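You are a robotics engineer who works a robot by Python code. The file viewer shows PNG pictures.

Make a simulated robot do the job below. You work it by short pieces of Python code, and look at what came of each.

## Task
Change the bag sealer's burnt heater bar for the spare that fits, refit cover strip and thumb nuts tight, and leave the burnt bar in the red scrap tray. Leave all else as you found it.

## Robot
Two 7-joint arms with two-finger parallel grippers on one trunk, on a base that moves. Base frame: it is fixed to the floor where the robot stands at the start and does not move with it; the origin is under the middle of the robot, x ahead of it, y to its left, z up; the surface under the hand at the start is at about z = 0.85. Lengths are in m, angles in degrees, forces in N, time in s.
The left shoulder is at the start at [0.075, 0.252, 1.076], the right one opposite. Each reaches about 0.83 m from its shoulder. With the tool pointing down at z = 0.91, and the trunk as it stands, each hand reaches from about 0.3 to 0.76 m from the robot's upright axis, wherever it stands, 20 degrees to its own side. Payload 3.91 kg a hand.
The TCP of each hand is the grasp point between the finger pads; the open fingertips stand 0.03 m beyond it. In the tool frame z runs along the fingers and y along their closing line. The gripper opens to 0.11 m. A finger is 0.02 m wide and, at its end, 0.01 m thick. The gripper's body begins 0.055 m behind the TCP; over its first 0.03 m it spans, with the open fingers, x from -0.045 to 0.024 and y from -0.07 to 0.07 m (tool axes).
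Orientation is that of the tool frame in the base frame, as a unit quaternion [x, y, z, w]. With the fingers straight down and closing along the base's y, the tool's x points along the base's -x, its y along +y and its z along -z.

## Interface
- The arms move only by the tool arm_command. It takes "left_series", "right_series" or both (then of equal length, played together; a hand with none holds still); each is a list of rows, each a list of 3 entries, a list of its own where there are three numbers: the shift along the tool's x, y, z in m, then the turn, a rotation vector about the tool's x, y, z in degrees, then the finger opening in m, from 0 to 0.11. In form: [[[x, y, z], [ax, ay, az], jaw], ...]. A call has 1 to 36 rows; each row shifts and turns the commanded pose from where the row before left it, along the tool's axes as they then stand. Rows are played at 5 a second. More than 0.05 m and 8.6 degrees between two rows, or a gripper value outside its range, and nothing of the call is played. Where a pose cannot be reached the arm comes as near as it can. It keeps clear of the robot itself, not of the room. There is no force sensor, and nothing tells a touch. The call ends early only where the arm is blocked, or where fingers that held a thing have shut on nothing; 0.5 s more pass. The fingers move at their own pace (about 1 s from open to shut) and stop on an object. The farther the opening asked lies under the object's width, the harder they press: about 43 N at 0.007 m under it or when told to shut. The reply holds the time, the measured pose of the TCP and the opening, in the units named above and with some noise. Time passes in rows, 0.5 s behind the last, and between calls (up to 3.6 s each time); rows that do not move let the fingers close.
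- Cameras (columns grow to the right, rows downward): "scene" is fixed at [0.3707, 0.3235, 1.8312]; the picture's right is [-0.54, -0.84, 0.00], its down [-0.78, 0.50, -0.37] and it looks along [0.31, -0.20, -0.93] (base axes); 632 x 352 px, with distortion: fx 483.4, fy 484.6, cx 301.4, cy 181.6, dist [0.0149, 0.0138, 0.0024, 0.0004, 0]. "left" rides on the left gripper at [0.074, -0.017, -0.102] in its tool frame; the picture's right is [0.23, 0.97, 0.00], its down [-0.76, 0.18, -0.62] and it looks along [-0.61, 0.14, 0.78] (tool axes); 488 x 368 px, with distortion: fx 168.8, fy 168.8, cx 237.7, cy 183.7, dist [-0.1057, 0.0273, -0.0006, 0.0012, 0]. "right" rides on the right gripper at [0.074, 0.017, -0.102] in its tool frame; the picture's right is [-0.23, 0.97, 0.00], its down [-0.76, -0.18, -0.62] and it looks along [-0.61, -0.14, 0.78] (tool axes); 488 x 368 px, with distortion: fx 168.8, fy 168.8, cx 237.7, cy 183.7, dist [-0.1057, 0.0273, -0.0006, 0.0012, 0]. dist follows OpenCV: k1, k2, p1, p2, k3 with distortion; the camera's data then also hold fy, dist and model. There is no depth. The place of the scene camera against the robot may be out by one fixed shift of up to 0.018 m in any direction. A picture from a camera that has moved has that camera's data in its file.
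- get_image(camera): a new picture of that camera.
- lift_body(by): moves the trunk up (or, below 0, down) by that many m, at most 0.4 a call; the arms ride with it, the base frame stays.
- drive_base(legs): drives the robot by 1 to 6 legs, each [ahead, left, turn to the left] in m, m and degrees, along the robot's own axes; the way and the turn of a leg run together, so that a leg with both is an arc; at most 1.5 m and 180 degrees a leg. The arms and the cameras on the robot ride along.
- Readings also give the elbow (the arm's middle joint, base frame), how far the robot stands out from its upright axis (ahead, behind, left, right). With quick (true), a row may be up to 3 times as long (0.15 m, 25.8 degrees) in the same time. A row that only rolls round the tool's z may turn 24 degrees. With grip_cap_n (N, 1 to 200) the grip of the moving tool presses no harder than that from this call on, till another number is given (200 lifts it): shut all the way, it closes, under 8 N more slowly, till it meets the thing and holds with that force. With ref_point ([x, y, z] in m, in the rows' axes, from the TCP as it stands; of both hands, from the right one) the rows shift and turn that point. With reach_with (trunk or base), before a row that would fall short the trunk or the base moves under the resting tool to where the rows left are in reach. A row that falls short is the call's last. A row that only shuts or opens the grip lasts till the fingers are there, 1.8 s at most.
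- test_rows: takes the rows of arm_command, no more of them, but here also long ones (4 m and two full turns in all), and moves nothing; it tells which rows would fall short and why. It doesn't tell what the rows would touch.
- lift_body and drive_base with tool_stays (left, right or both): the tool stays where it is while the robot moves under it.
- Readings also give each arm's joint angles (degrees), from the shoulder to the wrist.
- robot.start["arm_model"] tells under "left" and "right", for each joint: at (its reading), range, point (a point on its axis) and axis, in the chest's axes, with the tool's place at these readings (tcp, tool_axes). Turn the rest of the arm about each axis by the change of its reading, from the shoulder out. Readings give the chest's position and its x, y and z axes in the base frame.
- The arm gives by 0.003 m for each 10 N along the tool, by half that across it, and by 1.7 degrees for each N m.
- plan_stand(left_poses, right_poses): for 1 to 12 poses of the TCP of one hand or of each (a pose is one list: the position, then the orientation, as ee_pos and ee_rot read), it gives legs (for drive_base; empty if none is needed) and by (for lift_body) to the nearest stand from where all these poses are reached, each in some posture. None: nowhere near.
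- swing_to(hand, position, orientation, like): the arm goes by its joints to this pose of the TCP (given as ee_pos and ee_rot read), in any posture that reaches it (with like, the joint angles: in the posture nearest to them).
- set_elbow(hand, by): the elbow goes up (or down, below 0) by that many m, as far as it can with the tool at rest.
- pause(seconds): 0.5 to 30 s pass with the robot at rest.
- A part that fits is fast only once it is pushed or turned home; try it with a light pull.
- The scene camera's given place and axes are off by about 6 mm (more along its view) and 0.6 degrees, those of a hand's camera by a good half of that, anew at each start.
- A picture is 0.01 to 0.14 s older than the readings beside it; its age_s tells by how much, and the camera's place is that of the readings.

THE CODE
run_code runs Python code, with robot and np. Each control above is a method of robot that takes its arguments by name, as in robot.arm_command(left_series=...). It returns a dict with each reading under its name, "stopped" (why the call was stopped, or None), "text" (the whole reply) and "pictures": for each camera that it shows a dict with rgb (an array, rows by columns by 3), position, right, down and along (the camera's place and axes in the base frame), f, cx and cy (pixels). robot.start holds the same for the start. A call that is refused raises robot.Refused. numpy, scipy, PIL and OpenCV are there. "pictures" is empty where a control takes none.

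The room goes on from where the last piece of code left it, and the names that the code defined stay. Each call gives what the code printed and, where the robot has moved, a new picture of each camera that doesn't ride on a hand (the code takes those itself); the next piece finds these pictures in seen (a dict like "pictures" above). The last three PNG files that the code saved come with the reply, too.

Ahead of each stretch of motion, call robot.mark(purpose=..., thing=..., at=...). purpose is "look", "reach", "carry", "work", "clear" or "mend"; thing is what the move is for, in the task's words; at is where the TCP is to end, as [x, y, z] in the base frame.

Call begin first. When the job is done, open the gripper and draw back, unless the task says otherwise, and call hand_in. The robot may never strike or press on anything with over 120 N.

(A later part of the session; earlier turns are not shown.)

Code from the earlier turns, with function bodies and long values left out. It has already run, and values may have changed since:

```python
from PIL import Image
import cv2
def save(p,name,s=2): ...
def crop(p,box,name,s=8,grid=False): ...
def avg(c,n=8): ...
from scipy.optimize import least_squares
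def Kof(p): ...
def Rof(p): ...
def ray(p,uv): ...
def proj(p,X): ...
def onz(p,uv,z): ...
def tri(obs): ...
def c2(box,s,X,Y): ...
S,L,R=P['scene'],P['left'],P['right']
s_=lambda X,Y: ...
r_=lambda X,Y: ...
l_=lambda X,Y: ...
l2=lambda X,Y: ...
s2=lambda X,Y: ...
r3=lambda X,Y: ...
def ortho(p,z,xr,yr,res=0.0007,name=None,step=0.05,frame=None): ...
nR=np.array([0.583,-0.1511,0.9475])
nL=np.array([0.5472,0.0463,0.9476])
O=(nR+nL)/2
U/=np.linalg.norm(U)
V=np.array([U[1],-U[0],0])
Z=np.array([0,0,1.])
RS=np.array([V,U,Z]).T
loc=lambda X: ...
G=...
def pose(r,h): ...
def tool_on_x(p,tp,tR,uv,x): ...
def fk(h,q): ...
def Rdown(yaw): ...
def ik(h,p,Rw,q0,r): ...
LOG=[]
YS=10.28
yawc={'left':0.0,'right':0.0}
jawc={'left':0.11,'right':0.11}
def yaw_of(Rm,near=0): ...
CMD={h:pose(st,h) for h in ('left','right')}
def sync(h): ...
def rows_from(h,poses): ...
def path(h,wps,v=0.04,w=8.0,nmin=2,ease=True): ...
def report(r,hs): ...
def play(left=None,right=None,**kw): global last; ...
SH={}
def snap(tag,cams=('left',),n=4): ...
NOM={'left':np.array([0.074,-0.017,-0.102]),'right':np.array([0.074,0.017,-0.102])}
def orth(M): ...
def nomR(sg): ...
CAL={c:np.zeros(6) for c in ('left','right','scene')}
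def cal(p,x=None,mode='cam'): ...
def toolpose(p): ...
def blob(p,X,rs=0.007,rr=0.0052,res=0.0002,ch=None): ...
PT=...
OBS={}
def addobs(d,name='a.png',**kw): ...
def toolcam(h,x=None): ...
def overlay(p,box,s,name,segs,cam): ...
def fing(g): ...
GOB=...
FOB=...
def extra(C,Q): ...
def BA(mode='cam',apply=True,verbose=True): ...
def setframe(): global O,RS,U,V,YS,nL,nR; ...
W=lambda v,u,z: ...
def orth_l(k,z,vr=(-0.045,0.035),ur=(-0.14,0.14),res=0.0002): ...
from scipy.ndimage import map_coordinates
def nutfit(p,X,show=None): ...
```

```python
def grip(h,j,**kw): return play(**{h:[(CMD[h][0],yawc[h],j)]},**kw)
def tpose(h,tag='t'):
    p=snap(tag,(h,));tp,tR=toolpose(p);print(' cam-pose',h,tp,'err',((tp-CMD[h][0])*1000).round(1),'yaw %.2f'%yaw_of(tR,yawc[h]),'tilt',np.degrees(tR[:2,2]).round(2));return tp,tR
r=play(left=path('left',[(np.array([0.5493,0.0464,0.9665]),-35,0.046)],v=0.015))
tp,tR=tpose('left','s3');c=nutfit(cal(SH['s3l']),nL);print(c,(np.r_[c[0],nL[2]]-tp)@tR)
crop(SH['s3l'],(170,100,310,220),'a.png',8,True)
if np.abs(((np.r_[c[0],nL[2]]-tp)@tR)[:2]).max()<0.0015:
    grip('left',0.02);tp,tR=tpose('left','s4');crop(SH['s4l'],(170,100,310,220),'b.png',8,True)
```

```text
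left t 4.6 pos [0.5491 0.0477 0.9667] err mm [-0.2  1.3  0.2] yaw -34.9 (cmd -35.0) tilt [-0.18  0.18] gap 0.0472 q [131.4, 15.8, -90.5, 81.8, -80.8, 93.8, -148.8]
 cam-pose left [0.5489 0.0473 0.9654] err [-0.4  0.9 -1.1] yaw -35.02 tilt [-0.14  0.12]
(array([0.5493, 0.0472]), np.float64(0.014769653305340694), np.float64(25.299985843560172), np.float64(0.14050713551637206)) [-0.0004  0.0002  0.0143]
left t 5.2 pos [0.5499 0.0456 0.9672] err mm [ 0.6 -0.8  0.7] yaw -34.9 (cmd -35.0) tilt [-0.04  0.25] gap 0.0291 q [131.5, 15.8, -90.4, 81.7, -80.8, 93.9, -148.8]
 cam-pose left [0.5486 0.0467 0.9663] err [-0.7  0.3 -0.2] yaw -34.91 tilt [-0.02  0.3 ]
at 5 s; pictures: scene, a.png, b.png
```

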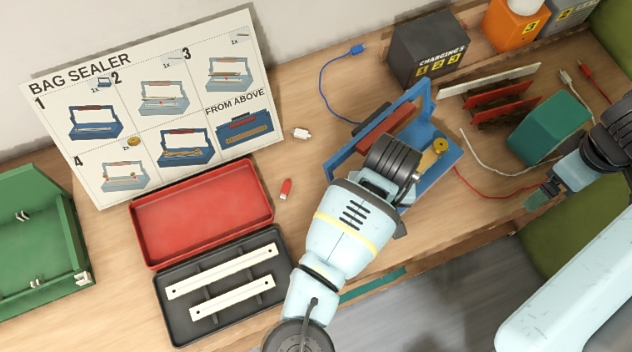

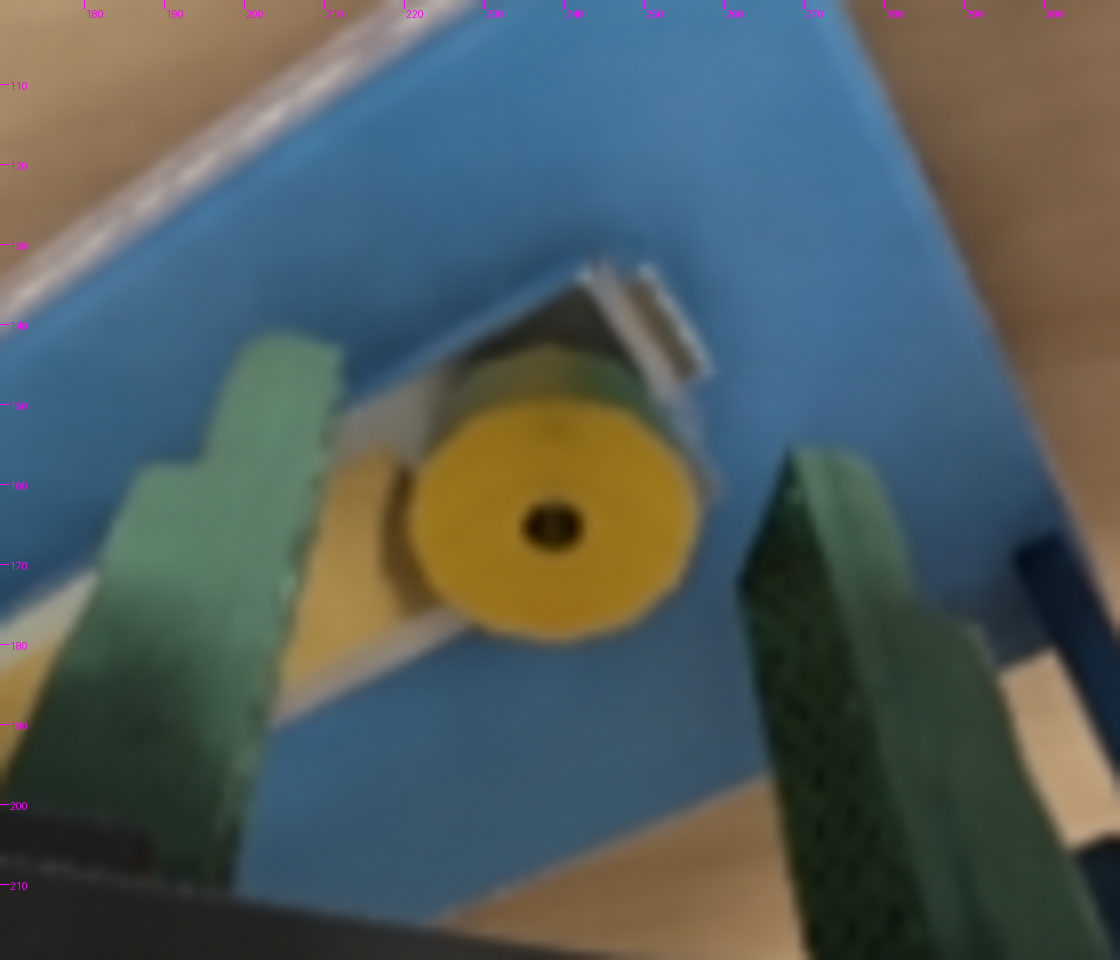

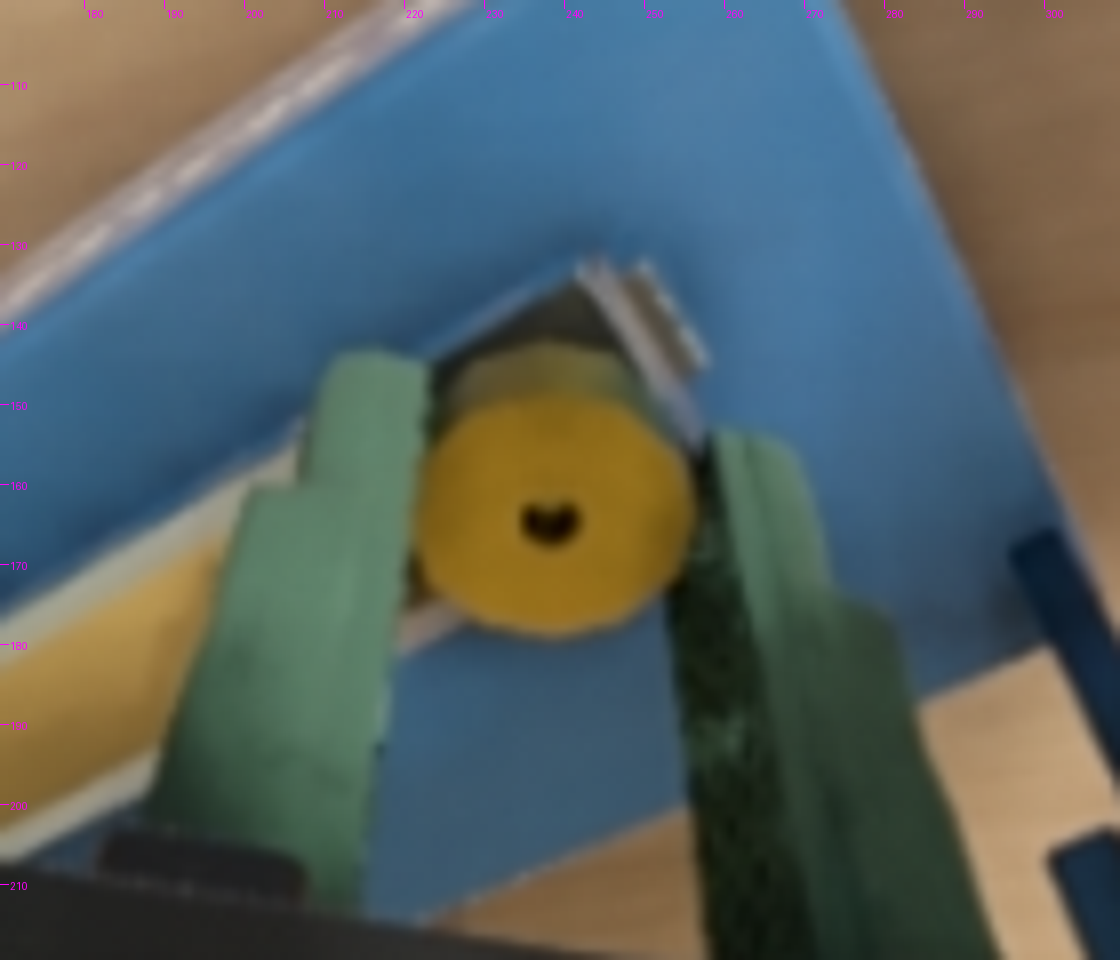

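```python
def roll(h,to,jaw=None,w=20,frm=None,pos=None):
    y0=yawc[h] if frm is None else frm;p=CMD[h][0] if pos is None else pos;j=jawc[h] if jaw is None else jaw
    n=int(np.ceil(abs(to-y0)/w+1));sp=np.ones(n);sp[0]=sp[-1]=0.5
    return [(p,y0+(to-y0)*t,j) for t in np.cumsum(sp)/sp.sum()]
def mark(purpose,thing,at): robot.mark(purpose=purpose,thing=thing,at=[round(float(x),4) for x in at])
mark('work','left thumb nut',CMD['left'][0])
r=play(left=roll('left',100,w=15))
tpose('left','s5');snap('s5',('right','scene'))
save(SH['s5l'],'a.png',3);crop(SH['s5r'],(288,110,488,310),'b.png',7,True);crop(SH['s5s'],(330,70,480,250),'c.png',7,True)
print(nutfit(cal(SH['s5l']),nL))
```

```text
left t 7.5 pos [0.5501 0.0453 0.9676] err mm [ 0.8 -1.1  1.1] yaw 100.0 (cmd 100.0) tilt [-0.18  0.15] gap 0.0291 q [137.3, 15.4, -99.0, 81.7, -74.1, 87.8, -15.2]
 cam-pose left [0.5499 0.0493 0.9666] err [0.6 2.9 0.1] yaw 100.08 tilt [-0.15  0.03]
(array([0.5499, 0.0499]), np.float64(0.014830113702037854), np.float64(10.16548155056605), np.float64(0.1598291014631131))
at 7 s; pictures: scene, a.png, b.png, c.png
```

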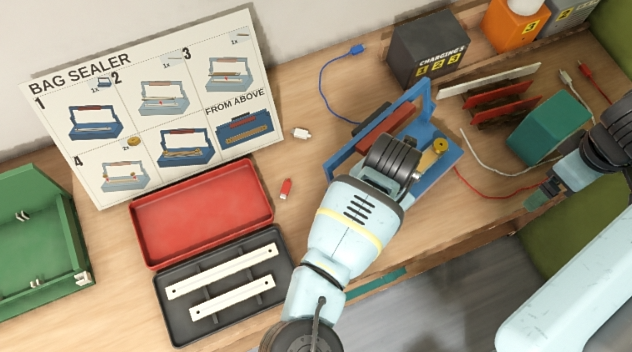

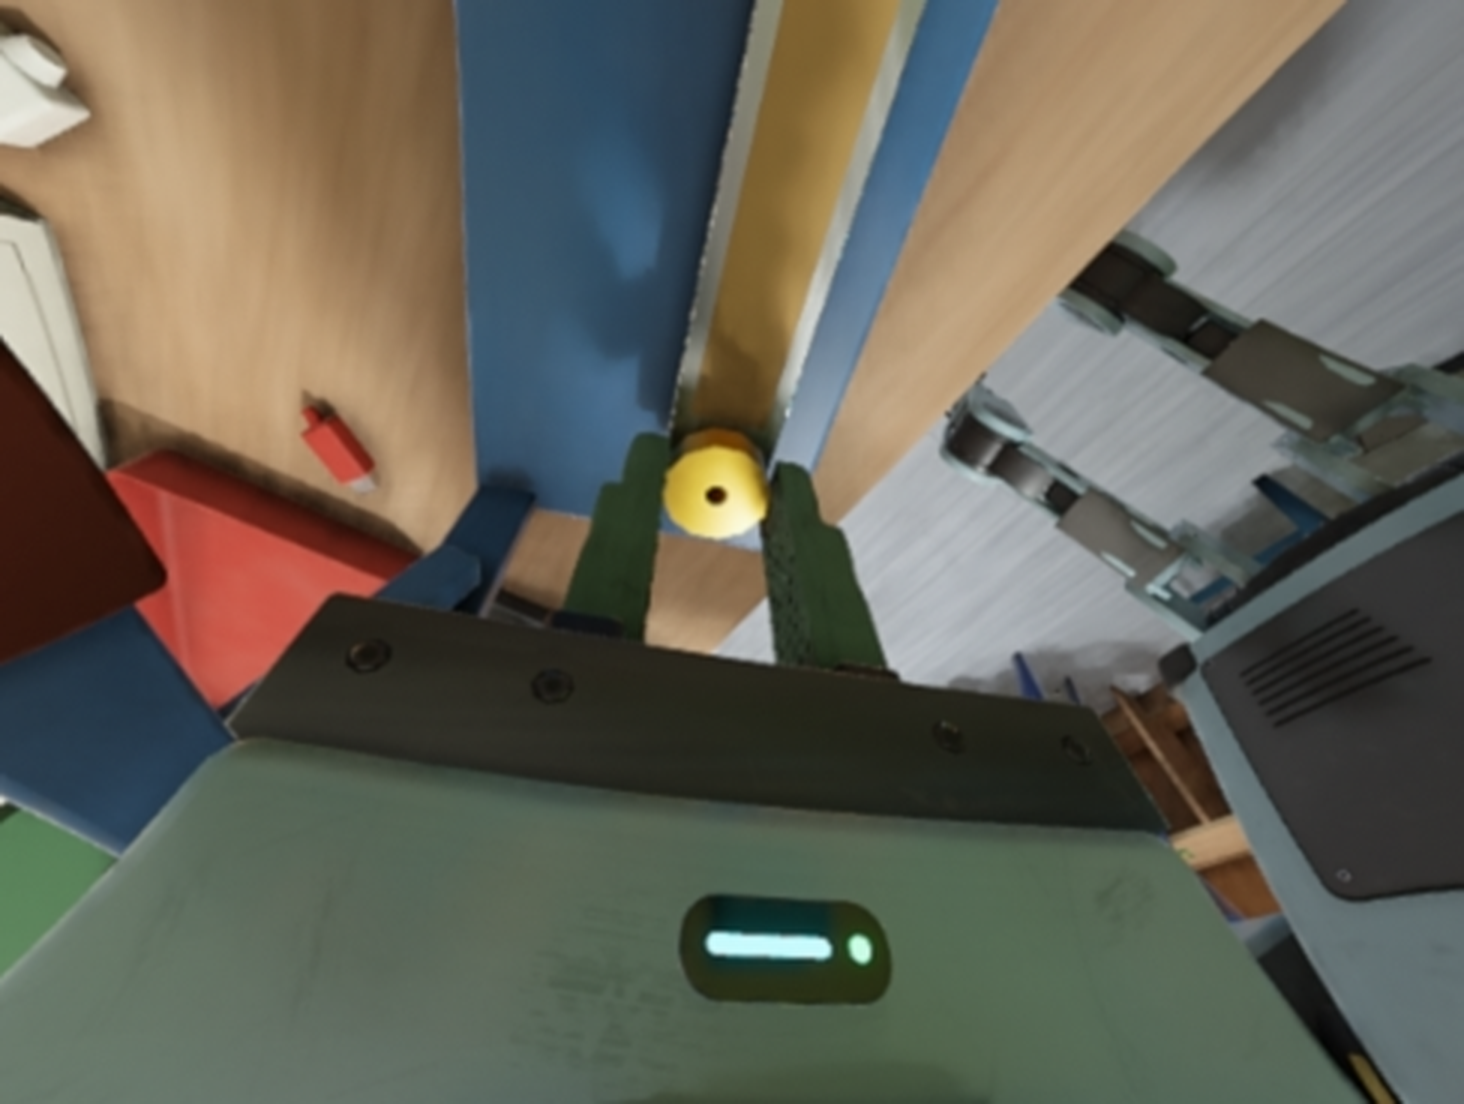

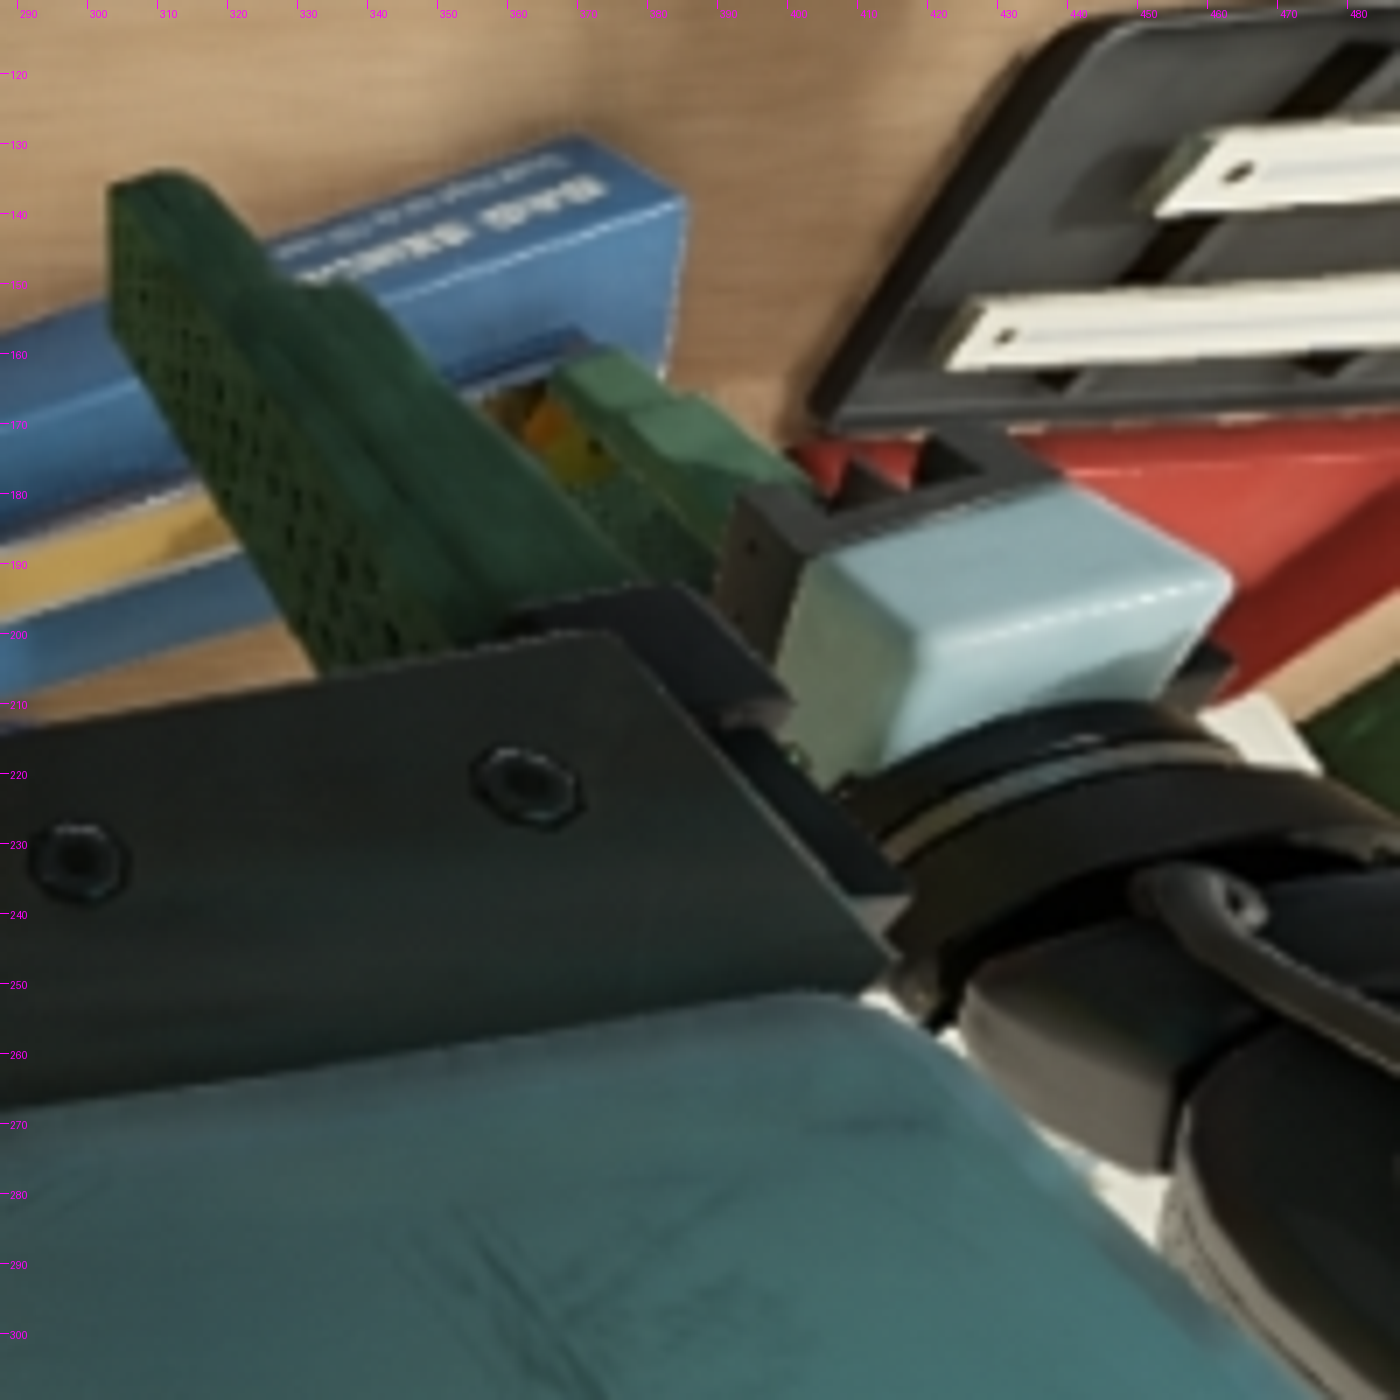

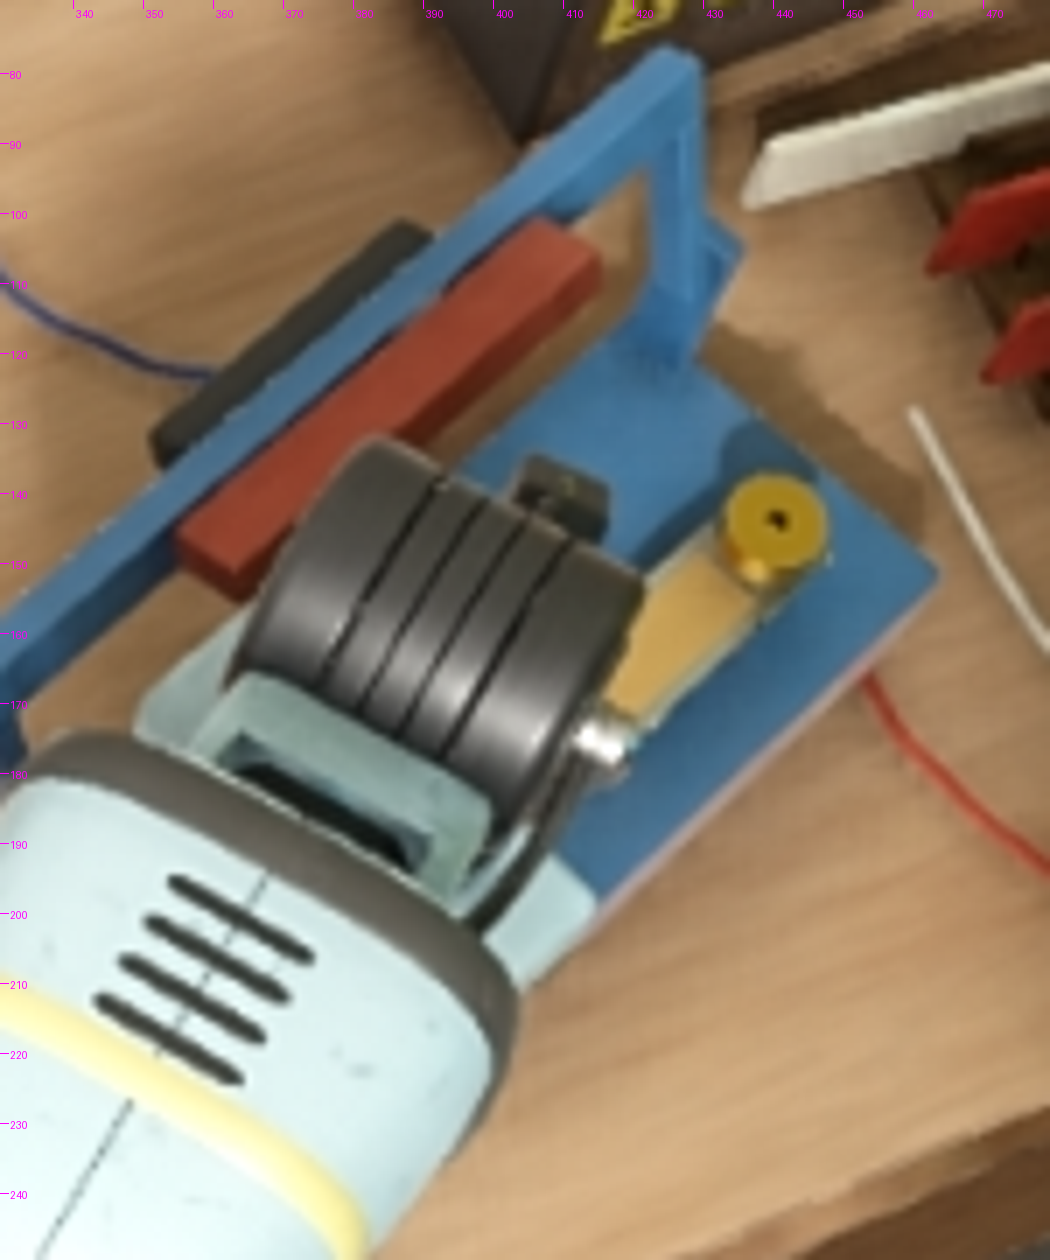

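```python
for k,o in G.items():
    X,e=tri([(cal(dict(p,cam='scene' if p is S else 'left')),uv) for p,uv in o]);print(k,loc(X),e)
def cambox(p):
    q=cal(p);Rm=Rof(q);o=q['position'];a=0.011
    c=[o+Rm@np.array([x*a,y*a,z]) for z in (0,-0.02) for x,y in ((1,1),(1,-1),(-1,-1),(-1,1))]
    return [[c[i] for i in (0,1,2,3,0)],[c[i] for i in (4,5,6,7,4)]]+[[c[i],c[i+4]] for i in range(4)]+[[o]]
a=overlay(SH['s0s'],(335,215,405,285),10,None,cambox(SH['s0l']),cal(SH['s0s']))
b=overlay(SH['s5s'],(375,105,445,175),10,None,cambox(SH['s5l']),cal(SH['s5s']))
Image.fromarray(np.hstack([a,b])).save('a.png')
o,d=ray(cal(SH['s5l']),c2((0,0),3,165,582));o=loc(o);d=d@RS;print(o,o+d*(0.07-o[0])/d[0])
o,d=ray(cal(SH['s5l']),c2((0,0),3,0,665));o=loc(o);d=d@RS;print(o,o+d*(0.07-o[0])/d[0])
def intool(k,zt,fit=nutfit):
    h=SH[k]['cam'];p=toolcam(h);p['rgb']=SH[k]['rgb'];Rd=Rdown(0)
    p['position']=Rd@p['position']
    for a in ('right','down','along'): p[a]=Rd@p[a]
    return p
for k in ('s3l','s4l','s5l'): print(k,nutfit(intool(k,0),[0,0,-0.0152]))
```

```text
padTFR [ 0.0672 -0.0645  1.0523] [array([-0.4, -0.1]), array([-0.5, -0.3])]
padTBR [ 0.0882 -0.0653  1.046 ] [array([0.2, 0.1]), array([0.3, 0.2])]
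padTFL [0.0662 0.072  1.0554] [array([-0.2, -0. ]), array([-0.2, -0.1])]
padBFL [0.0659 0.0679 1.0355] [array([0.1, 0. ]), array([0.1, 0.1])]
padBFR [ 0.0649 -0.0693  1.0364] [array([0.1, 0. ]), array([0.2, 0.1])]
armTF [ 0.0922 -0.1358  1.0431] [array([-0.3, -0.1]), array([-0.4, -0.2])]
armTB [ 0.1028 -0.1351  1.0411] [array([0.1, 0. ]), array([0.1, 0. ])]
baseBR [ 0.0597 -0.1484  0.9077] [array([-0.4, -0.2]), array([-0.4, -0.4])]
[0.0192 0.0296 1.0701] [0.07   0.076  1.0332]
[0.0192 0.0296 1.0701] [0.07   0.0732 1.0463]
s3l (array([0.0009, 0.0003]), np.float64(0.014878592460801058), np.float64(0.41029802055525977), np.float64(0.13122976225481134))
s4l (array([ 0.0004, -0.    ]), np.float64(0.014711449281146791), np.float64(29.721336971851215), np.float64(0.12013230923811519))
s5l (array([ 0.0004, -0.0001]), np.float64(0.01478534538954714), np.float64(0.21873362961886045), np.float64(0.15811071591017933))
at 7 s; pictures: a.png
```

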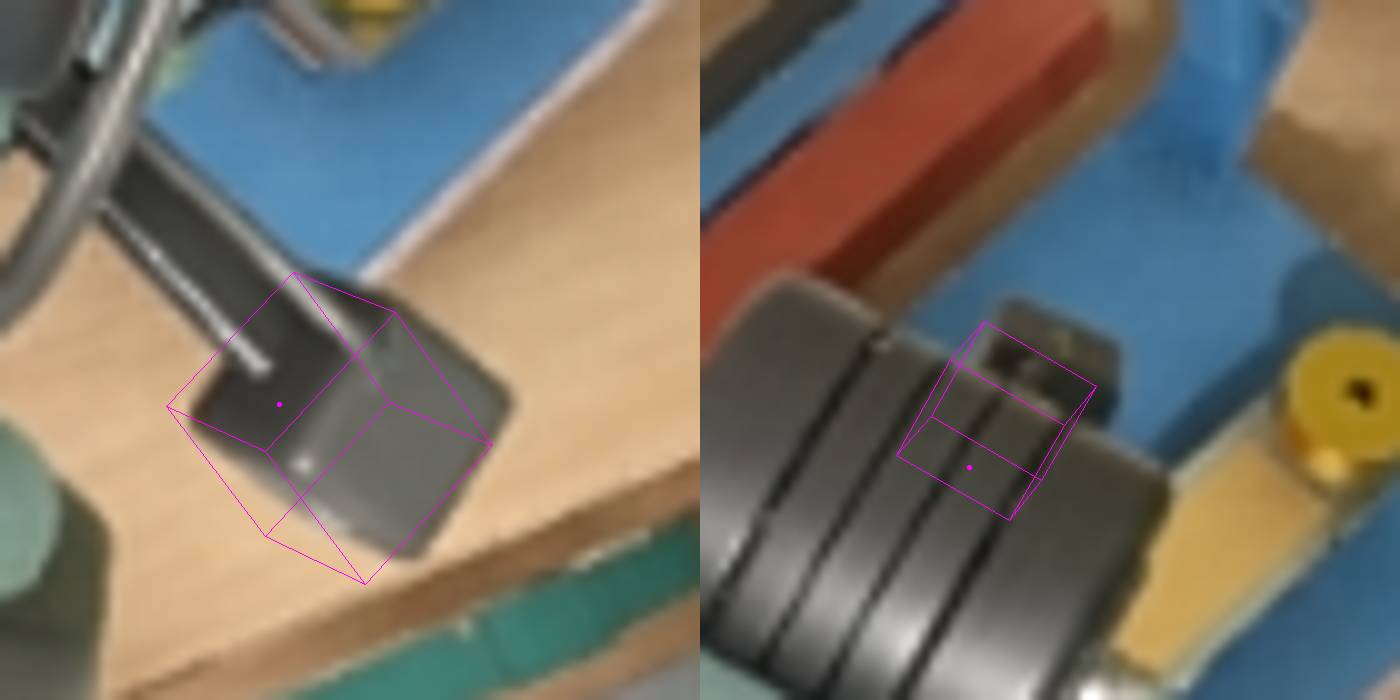

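```python
def screw(h,to,dz,w=18,jaw=None):
    ps=roll(h,to,w=w,jaw=jaw);y0=yawc[h]
    return [(p+Z*dz*(y-y0)/(to-y0),y,j) for p,y,j in ps]
try:
    r=play(left=screw('left',280,0.002,w=15))
except robot.Refused as e:
    print('refused',e)
else:
    print(r['text'])
    tpose('left','s6');snap('s6',('right','scene'))
    save(SH['s6l'],'a.png',3);crop(SH['s6r'],(330,130,430,210),'b.png',12,True)
    print(nutfit(intool('s6l',0),[0,0,-0.0152]))
```

```text
left t 10.4 pos [0.5485 0.0471 0.9681] err mm [-0.8  0.7 -0.4] yaw 279.8 (cmd 280.0) tilt [-0.07 -0.09] gap 0.0291 q [149.8, 11.6, -117.6, 82.1, -58.5, 75.0, 159.2]
time: 10.4
left_ee_pos: [0.5485, 0.0471, 0.9681]
left_ee_rot: [0.644, 0.765, -0.001, 0.0]
left_finger_gap: 0.0291
left_joint angles: [149.8, 11.6, -117.6, 82.1, -58.5, 75.0, 159.2]
left_elbow: [0.3769, 0.2921, 1.2206]
right_ee_pos: [0.3877, -0.19, 1.1035]
right_ee_rot: [0.0, 1.0, 0.001, 0.0]
right_finger_gap: 0.11
right_joint angles: [134.9, 42.3, -64.3, 116.9, -63.2, 115.2, -97.0]
right_elbow: [0.3304, -0.457, 1.1481]
left joints allow a turn about the tool's z of: [330.0, -30.0]
trunk travel left (down, up): [-0.339, 0.175]
robot x, y, heading: [0.0001, -0.0019, -0.0]
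stands out: [0.608, 0.308, 0.369, 0.53]
chest position: [0.0583, 0.0011, 1.0867]
chest axes: [[0.8535, 0.0, -0.5211], [0.0, 1.0, 0.0], [0.5211, 0.0, 0.8535]]
 cam-pose left [0.549  0.0481 0.9672] err [-0.3  1.7 -1.3] yaw 279.94 tilt [ 0.19 -0.15]
(array([ 0.0004, -0.    ]), np.float64(0.014707055369980064), np.float64(1.2010434960594356), np.float64(0.061283780301968085))
at 10 s; pictures: scene, a.png, b.png
```

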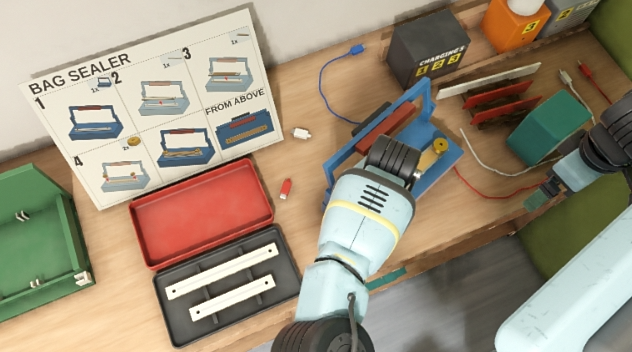

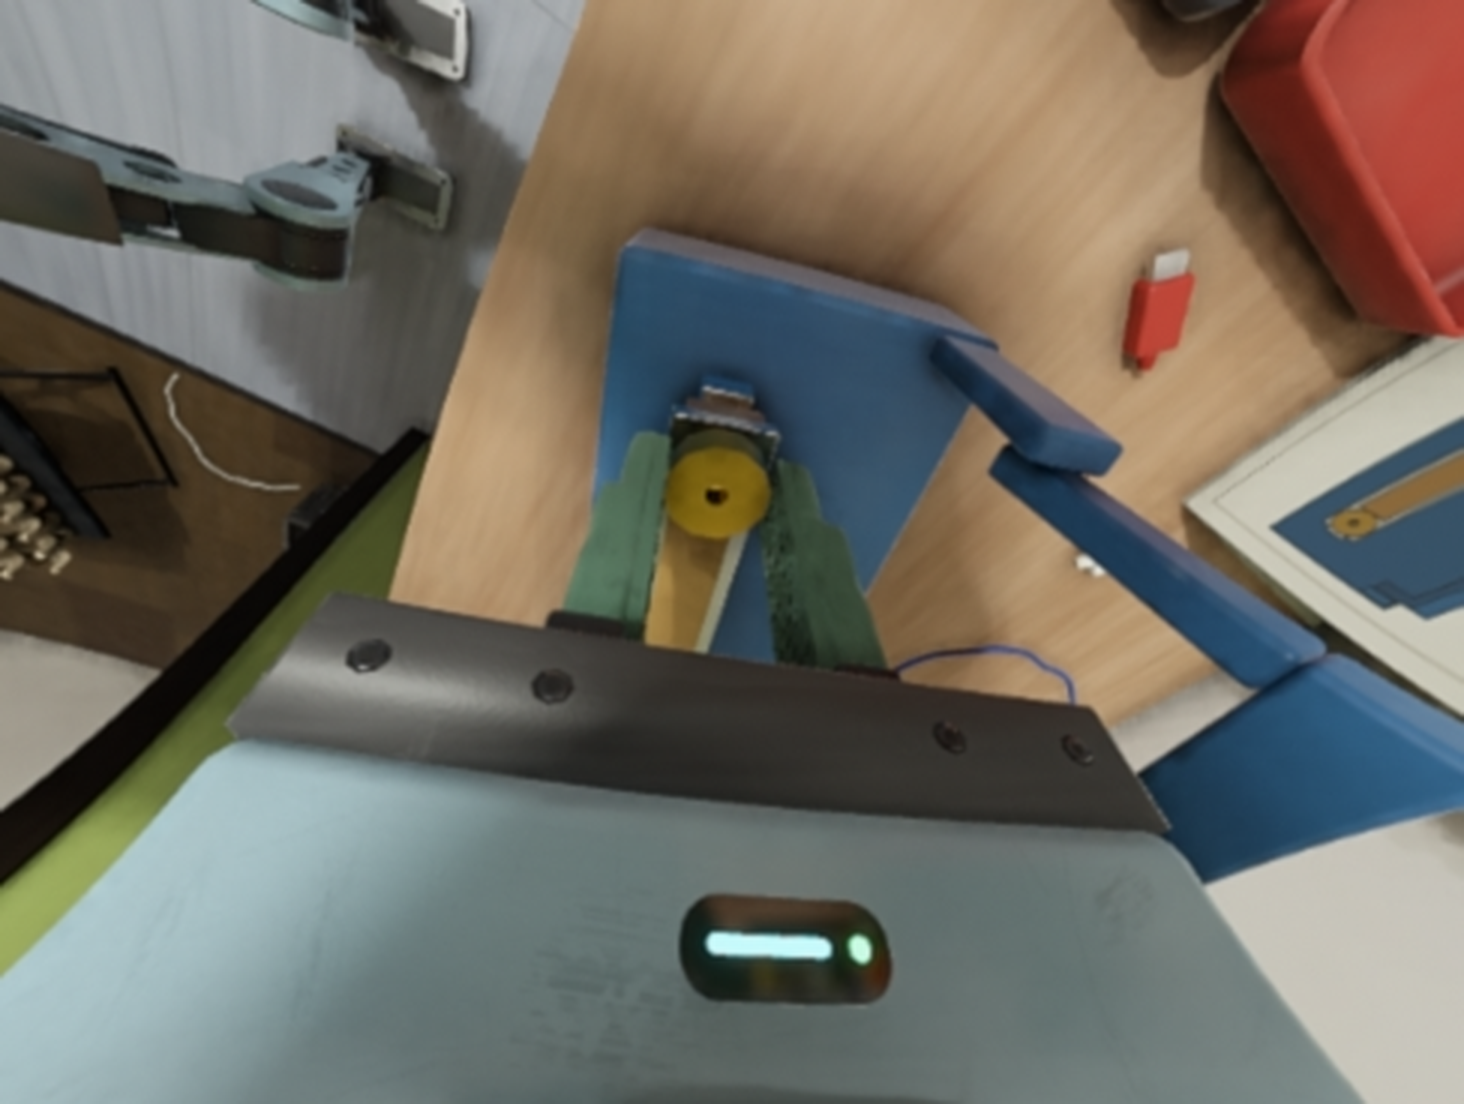

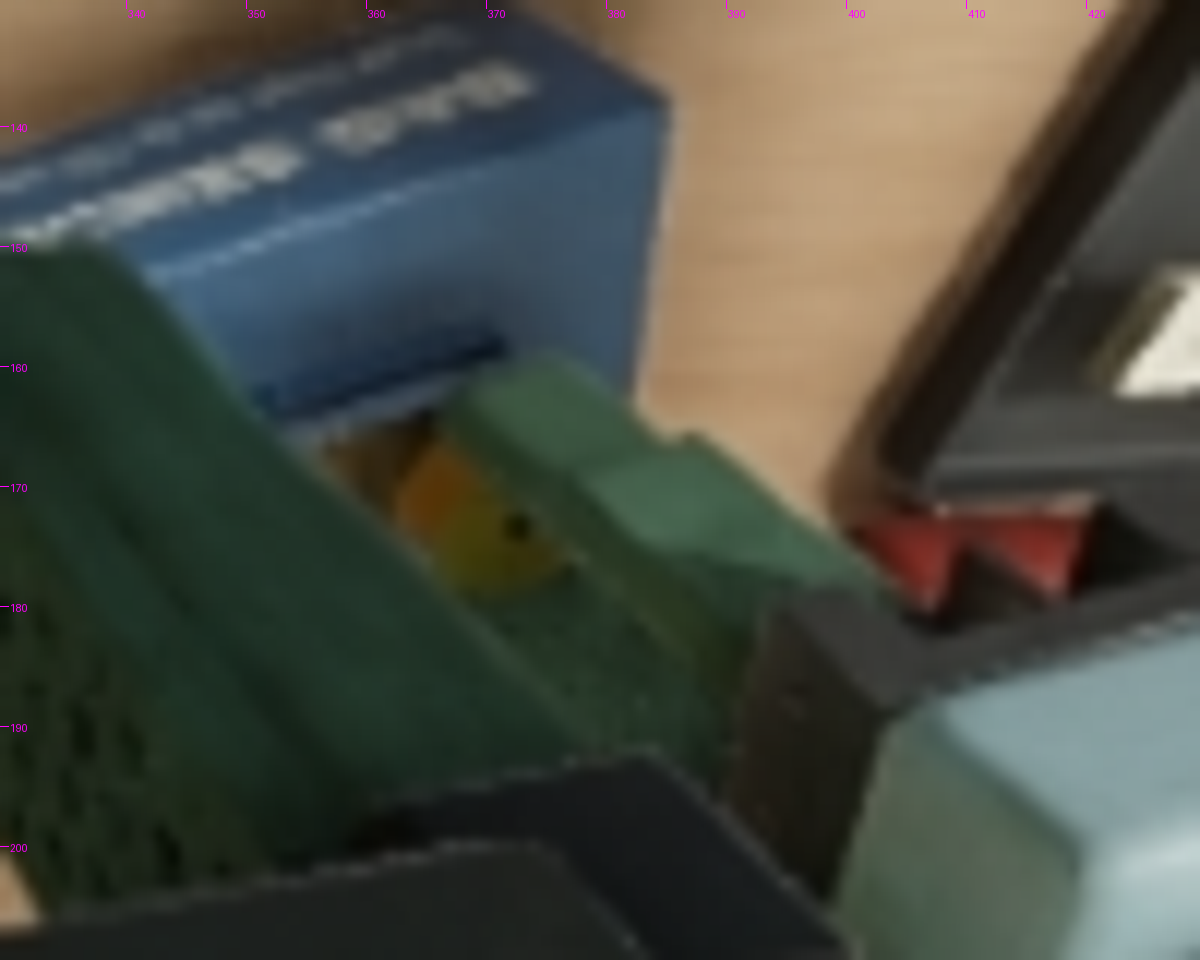

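```python
def dark(k,uv,r=2.2):
    g=SH[k]['rgb'][...,:2].astype(np.float32).mean(-1);s=10;u0,v0=int(uv[0])-8,int(uv[1])-8
    g=cv2.resize(np.log(g[v0:v0+17,u0:u0+17]+8),None,fx=s,fy=s,interpolation=cv2.INTER_CUBIC)
    d=cv2.GaussianBlur(g,(0,0),0.6*s)-cv2.GaussianBlur(g,(0,0),1.1*s);I,J=np.mgrid[:170,:170];uu=u0+(J+.5)/s-.5;vv=v0+(I+.5)/s-.5
    d[np.hypot(uu-uv[0],vv-uv[1])>r]=0;w=np.clip(-d-0.6*(-d).max(),0,None);return np.array([(w*uu).sum(),(w*vv).sum()])/w.sum()
q=cal(SH['s0r']);print('per mm',proj(q,nL+Z*0.001)-proj(q,nL),proj(q,nL+[.001,0,0])-proj(q,nL),proj(q,nL+[0,.001,0])-proj(q,nL))
for k in ('s0r','s1r','s5r','s6r'): print(k,dark(k,(372.8,173)),dark(k,OBS['s0r','nR'][0]),dark(k,OBS['s0r','lR'][0]),dark(k,OBS['s0r','sR'][0]))
crop(SH['s6l'],(195,110,285,195),'a.png',12,True)
```

```text
per mm [[0.3137 0.2971]] [[-0.1339  0.4077]] [[ 0.503  -0.0936]]
s0r [372.8535 172.8884] [275.1433 202.9721] [430.9472 157.7746] [464.1877 134.4504]
s1r [372.919  172.8686] [275.1018 202.9969] [431.0993 157.6968] [464.562 134.188]
s5r [372.5398 173.417 ] [275.0739 203.0226] [431.0974 157.6988] [464.5599 134.2291]
s6r [372.7512 173.4683] [275.1161 202.9948] [431.0788 157.6925] [464.4258 134.2614]
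at 10 s; pictures: a.png
```

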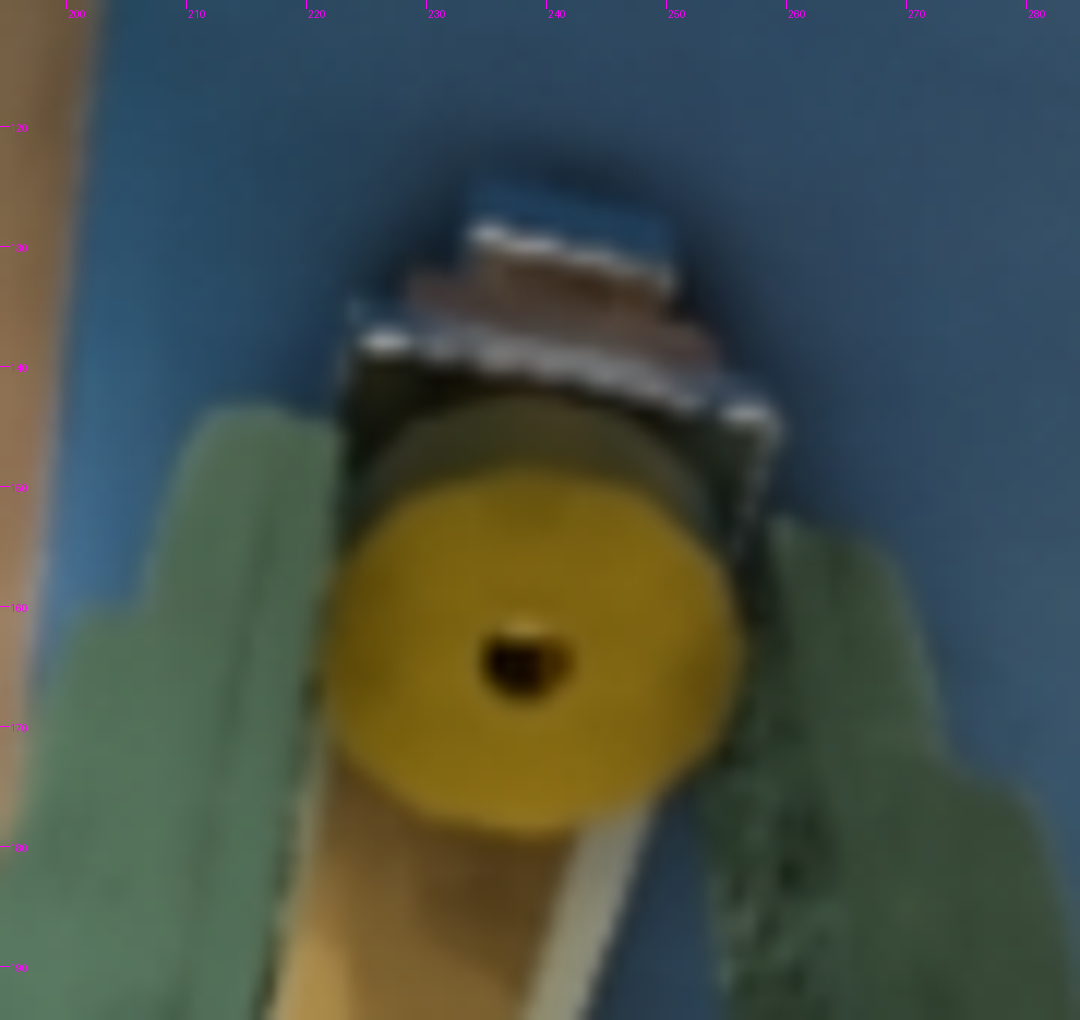

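```python
def stroke(h,y0,y1,z0,dz,jo=0.040,jc=0.020,wb=23,wf=20,xy=None,**kw):
    p=CMD[h][0].copy();ya=yawc[h];q=p.copy();q[2]=z0
    if xy is not None: q[:2]=xy
    ps=[(p,ya,jo)]
    ps+=[(p+(q-p)*(y-ya)/(y0-ya),y,j) for _,y,j in roll(h,y0,jaw=jo,w=wb)]
    ps+=[(q,y0,jo),(q,y0,jc)]
    r=play(**{h:ps},**kw)
    if r['stopped']: return r
    return play(**{h:screw(h,y1,dz,w=wf)})
r=stroke('left',-50,280,0.9673,0.0026)
tpose('left','s7');snap('s7',('right','scene'))
def dmove(k0,k1,pts,win=8):
    """tool displacement (base frame) between two shots at a like pose, from patches round known 3D points"""
    p=cal(SH[k0]);A=[];b=[]
    g0,g1=[cv2.cvtColor(SH[k]['rgb'],cv2.COLOR_RGB2GRAY) for k in (k0,k1)]
    uv=proj(p,pts).astype(np.float32);uv1,ok,err=cv2.calcOpticalFlowPyrLK(g0,g1,uv.reshape(-1,1,2),None,winSize=(2*win+1,)*2,maxLevel=1)
    for X,u,u1,o in zip(pts,uv,uv1[:,0],ok):
        if o: A.append(np.array([proj(p,X-e*0.001)[0]-u for e in np.eye(3)]).T);b.append(u1-u)
    A=np.vstack(A);b=np.concatenate(b);x=np.linalg.lstsq(A,b,rcond=None)[0];return x.round(2),b.round(1),(A@x-b).round(1)
q=cal(SH['s6l'])
LM6=np.array([onz(q,c2((0,0),3,*uv),z) for uv,z in (((626,248),.907),((935,350),.907),((1120,450),.99),((1322,655),1.02),((1165,275),.86),((727,388),.925))])
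print(dmove('s6l','s7l',LM6))
for k in ('s6r','s7r'): print(k,dark(k,(372.8,173.5)),dark(k,OBS['s0r','nR'][0]))
crop(SH['s7l'],(195,110,285,195),'a.png',12,True)
```

```text
left t 14.9 pos [0.5479 0.0469 0.9677] err mm [-1.4  0.5  0.4] yaw -50.3 (cmd -50.0) tilt [0.26 0.01] gap 0.0271 q [131.3, 16.0, -90.2, 82.1, -81.2, 93.7, -163.9]
left t 18.9 pos [0.5474 0.046  0.9674] err mm [-1.9 -0.4 -2.5] yaw 280.0 (cmd 280.0) tilt [0.16 0.01] gap 0.0268 q [149.8, 11.5, -117.5, 82.1, -58.7, 75.2, 159.5]
 cam-pose left [0.5499 0.0481 0.9676] err [ 0.6  1.7 -2.3] yaw 279.94 tilt [ 0.17 -0.02]
(array([-0.01,  0.23,  0.22]), array([-0.6,  0.9, -0.1,  0.2, -0.5, -0. , -0.6, -0.4, -0.7,  0.4,  0.1,  0.1], dtype=float32), array([ 0.5, -0.6, -0.1, -0.1, -0.1,  0.2, -0.3,  0.3,  0.4, -0.2, -0.2,  0.1]))
s6r [372.7512 173.4683] [275.1161 202.9948]
s7r [372.8445 173.8947] [275.0384 202.9958]
at 19 s; pictures: scene, a.png
```

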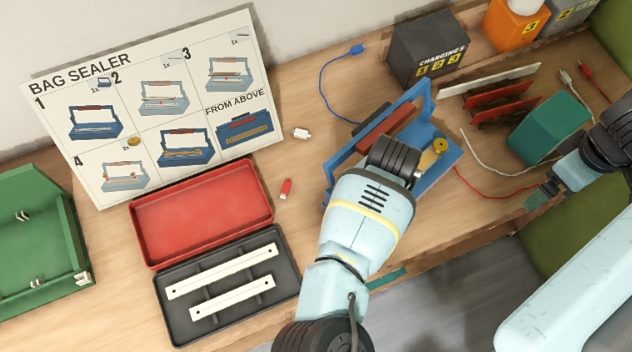

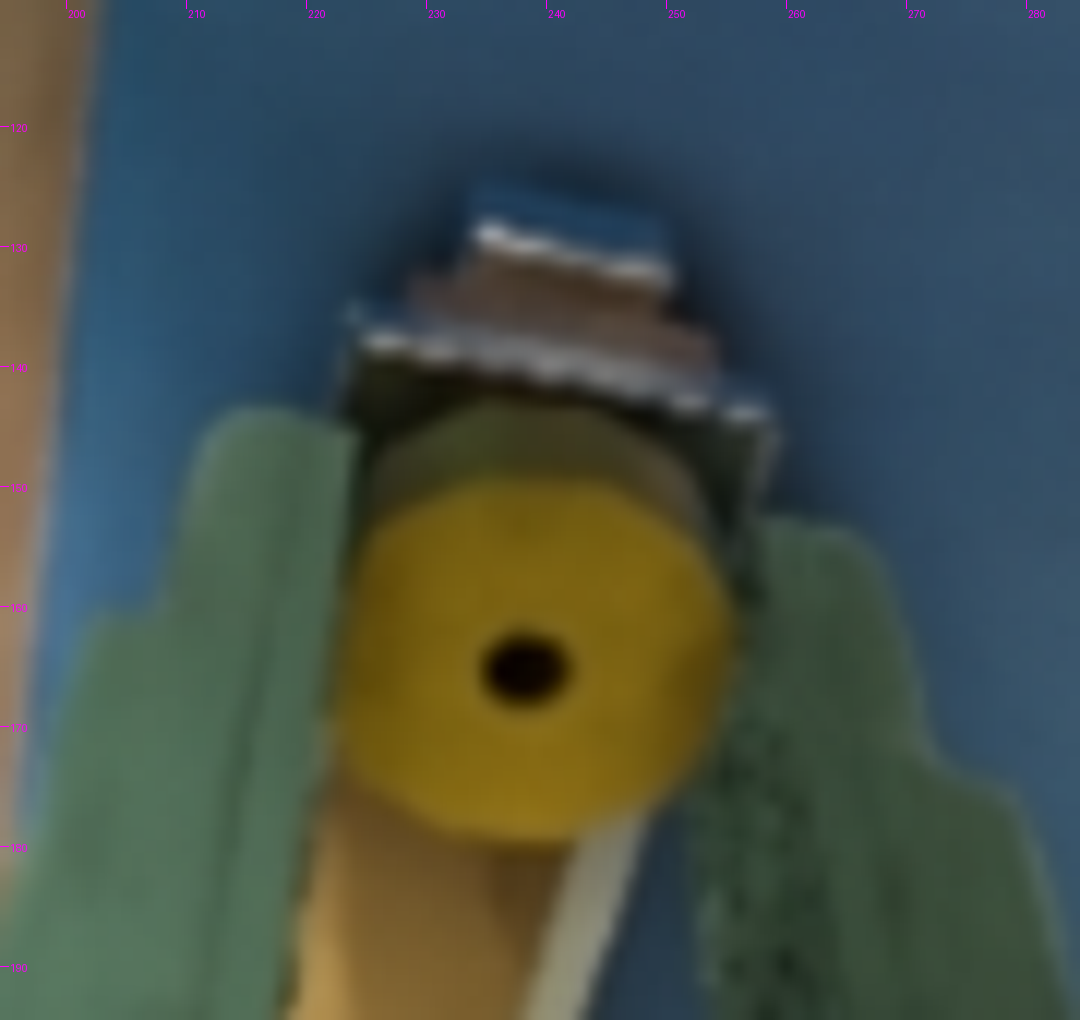

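```python
ims=[]
for k in ('s3l','s4l','s5l','s6l','s7l'):
    p=intool(k,0);print(k,nutfit(p,[0,0,-0.0148]));ims.append(ortho(p,-0.0148,(-0.025,0.025),(-0.02,0.02),0.000125))
Image.fromarray(np.hstack(ims)).save('a.png')
print(LOG[-1]['text'])
```

```text
s3l (array([0.0007, 0.0003]), np.float64(0.014834150780355212), np.float64(0.5973777163925789), np.float64(0.13175229487311632))
s4l (array([ 0.0002, -0.0001]), np.float64(0.014675340283356871), np.float64(29.667480266117096), np.float64(0.11370320032842615))
s5l (array([ 0.0001, -0.0002]), np.float64(0.014739987916842452), np.float64(0.15194322435541885), np.float64(0.16818516759657173))
s6l (array([ 0.0001, -0.0001]), np.float64(0.014664543528291529), np.float64(1.5866609332186954), np.float64(0.07034306930799006))
s7l (array([ 0.0007, -0.0001]), np.float64(0.014676590643538788), np.float64(5.863967755861275), np.float64(0.14450469564240473))
time: 18.9
left_ee_pos: [0.5474, 0.046, 0.9674]
left_ee_rot: [0.643, 0.766, 0.001, 0.001]
left_finger_gap: 0.0268
left_joint angles: [149.8, 11.5, -117.5, 82.1, -58.7, 75.2, 159.5]
left_elbow: [0.3731, 0.2919, 1.2188]
right_ee_pos: [0.3894, -0.1891, 1.1028]
right_ee_rot: [0.0, 1.0, 0.001, 0.0]
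right_finger_gap: 0.11
right_joint angles: [134.9, 42.3, -64.2, 116.8, -63.1, 115.2, -97.0]
right_elbow: [0.3304, -0.457, 1.1481]
left joints allow a turn about the tool's z of: [330.0, -30.0]
trunk travel left (down, up): [-0.339, 0.175]
robot x, y, heading: [0.0001, -0.0019, -0.0]
stands out: [0.608, 0.308, 0.368, 0.53]
chest position: [0.0588, 0.0014, 1.0864]
chest axes: [[0.8532, -0.0001, -0.5216], [-0.0001, 1.0, -0.0003], [0.5216, 0.0003, 0.8532]]
at 19 s; pictures: a.png
```

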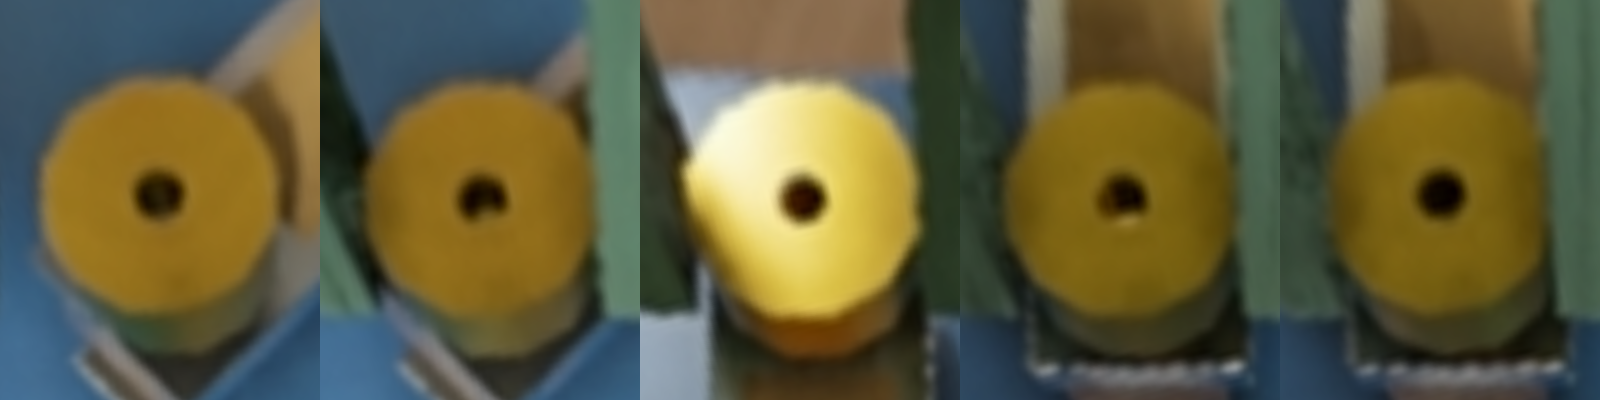

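```python
def back(h,y0,z0,jo=0.040,wb=23,xy=None):
    p=CMD[h][0].copy();ya=yawc[h];q=p.copy();q[2]=z0
    if xy is not None: q[:2]=xy
    return [(p,ya,jo)]+[(p+(q-p)*(y-ya)/(y0-ya),y,j) for _,y,j in roll(h,y0,jaw=jo,w=wb)]
def fwd(h,y1,dz,jc=0.020,w=22): return [(CMD[h][0],yawc[h],jc)]+screw(h,y1,dz,w=w,jaw=jc)
r=play(left=back('left',-44,0.968));snap('s8');print(nutfit(intool('s8l',0),[0,0,-0.0148]))
r=play(left=fwd('left',280,0.003))
tpose('left','s9');snap('s9',('right','scene'));print(nutfit(intool('s9l',0),[0,0,-0.0148]))
print(dmove('s7l','s9l',LM6))
for k in ('s7r','s9r'): print(k,dark(k,(373,174)),dark(k,OBS['s0r','nR'][0]))
crop(SH['s8l'],(195,110,285,195),'a.png',10,True);crop(SH['s9l'],(195,110,285,195),'b.png',10,True)
```

```text
left t 23.0 pos [0.5486 0.0458 0.9683] err mm [-0.7 -0.6  0.3] yaw -44.3 (cmd -44.0) tilt [ 0.21 -0.09] gap 0.0398 q [131.3, 16.1, -90.0, 82.1, -81.1, 93.8, -157.9]
(array([ 0.0004, -0.0001]), np.float64(0.014705581918479172), np.float64(2.089723988223149), np.float64(0.1154817658805919))
left t 27.1 pos [0.5498 0.0476 0.9701] err mm [ 0.5  1.2 -0.9] yaw 279.8 (cmd 280.0) tilt [ 0.01 -0.16] gap 0.0269 q [149.9, 11.6, -117.4, 81.9, -58.4, 75.4, 159.2]
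 cam-pose left [0.5498 0.0478 0.9691] err [ 0.5  1.4 -1.9] yaw 279.83 tilt [ 0.01 -0.28]
(array([ 0.0001, -0.0002]), np.float64(0.014613468952180927), np.float64(21.853875545909386), np.float64(0.12691109149922125))
(array([-0.35, -0.43,  1.51]), array([ 1.5, -1.9, -0.5, -1. , -0.7, -1.3, -2. , -1.9,  0.2, -0.8,  0.8, -0.6], dtype=float32), array([-0.7,  1.4,  0.5,  0.3,  0.1, -0.4,  0.5, -0.6, -0.6,  0.3, -0.2, -0.2]))
s7r [372.8445 173.8947] [275.0384 202.9958]
s9r [373.1663 173.963 ] [275.1499 202.9644]
at 27 s; pictures: scene, a.png, b.png
```

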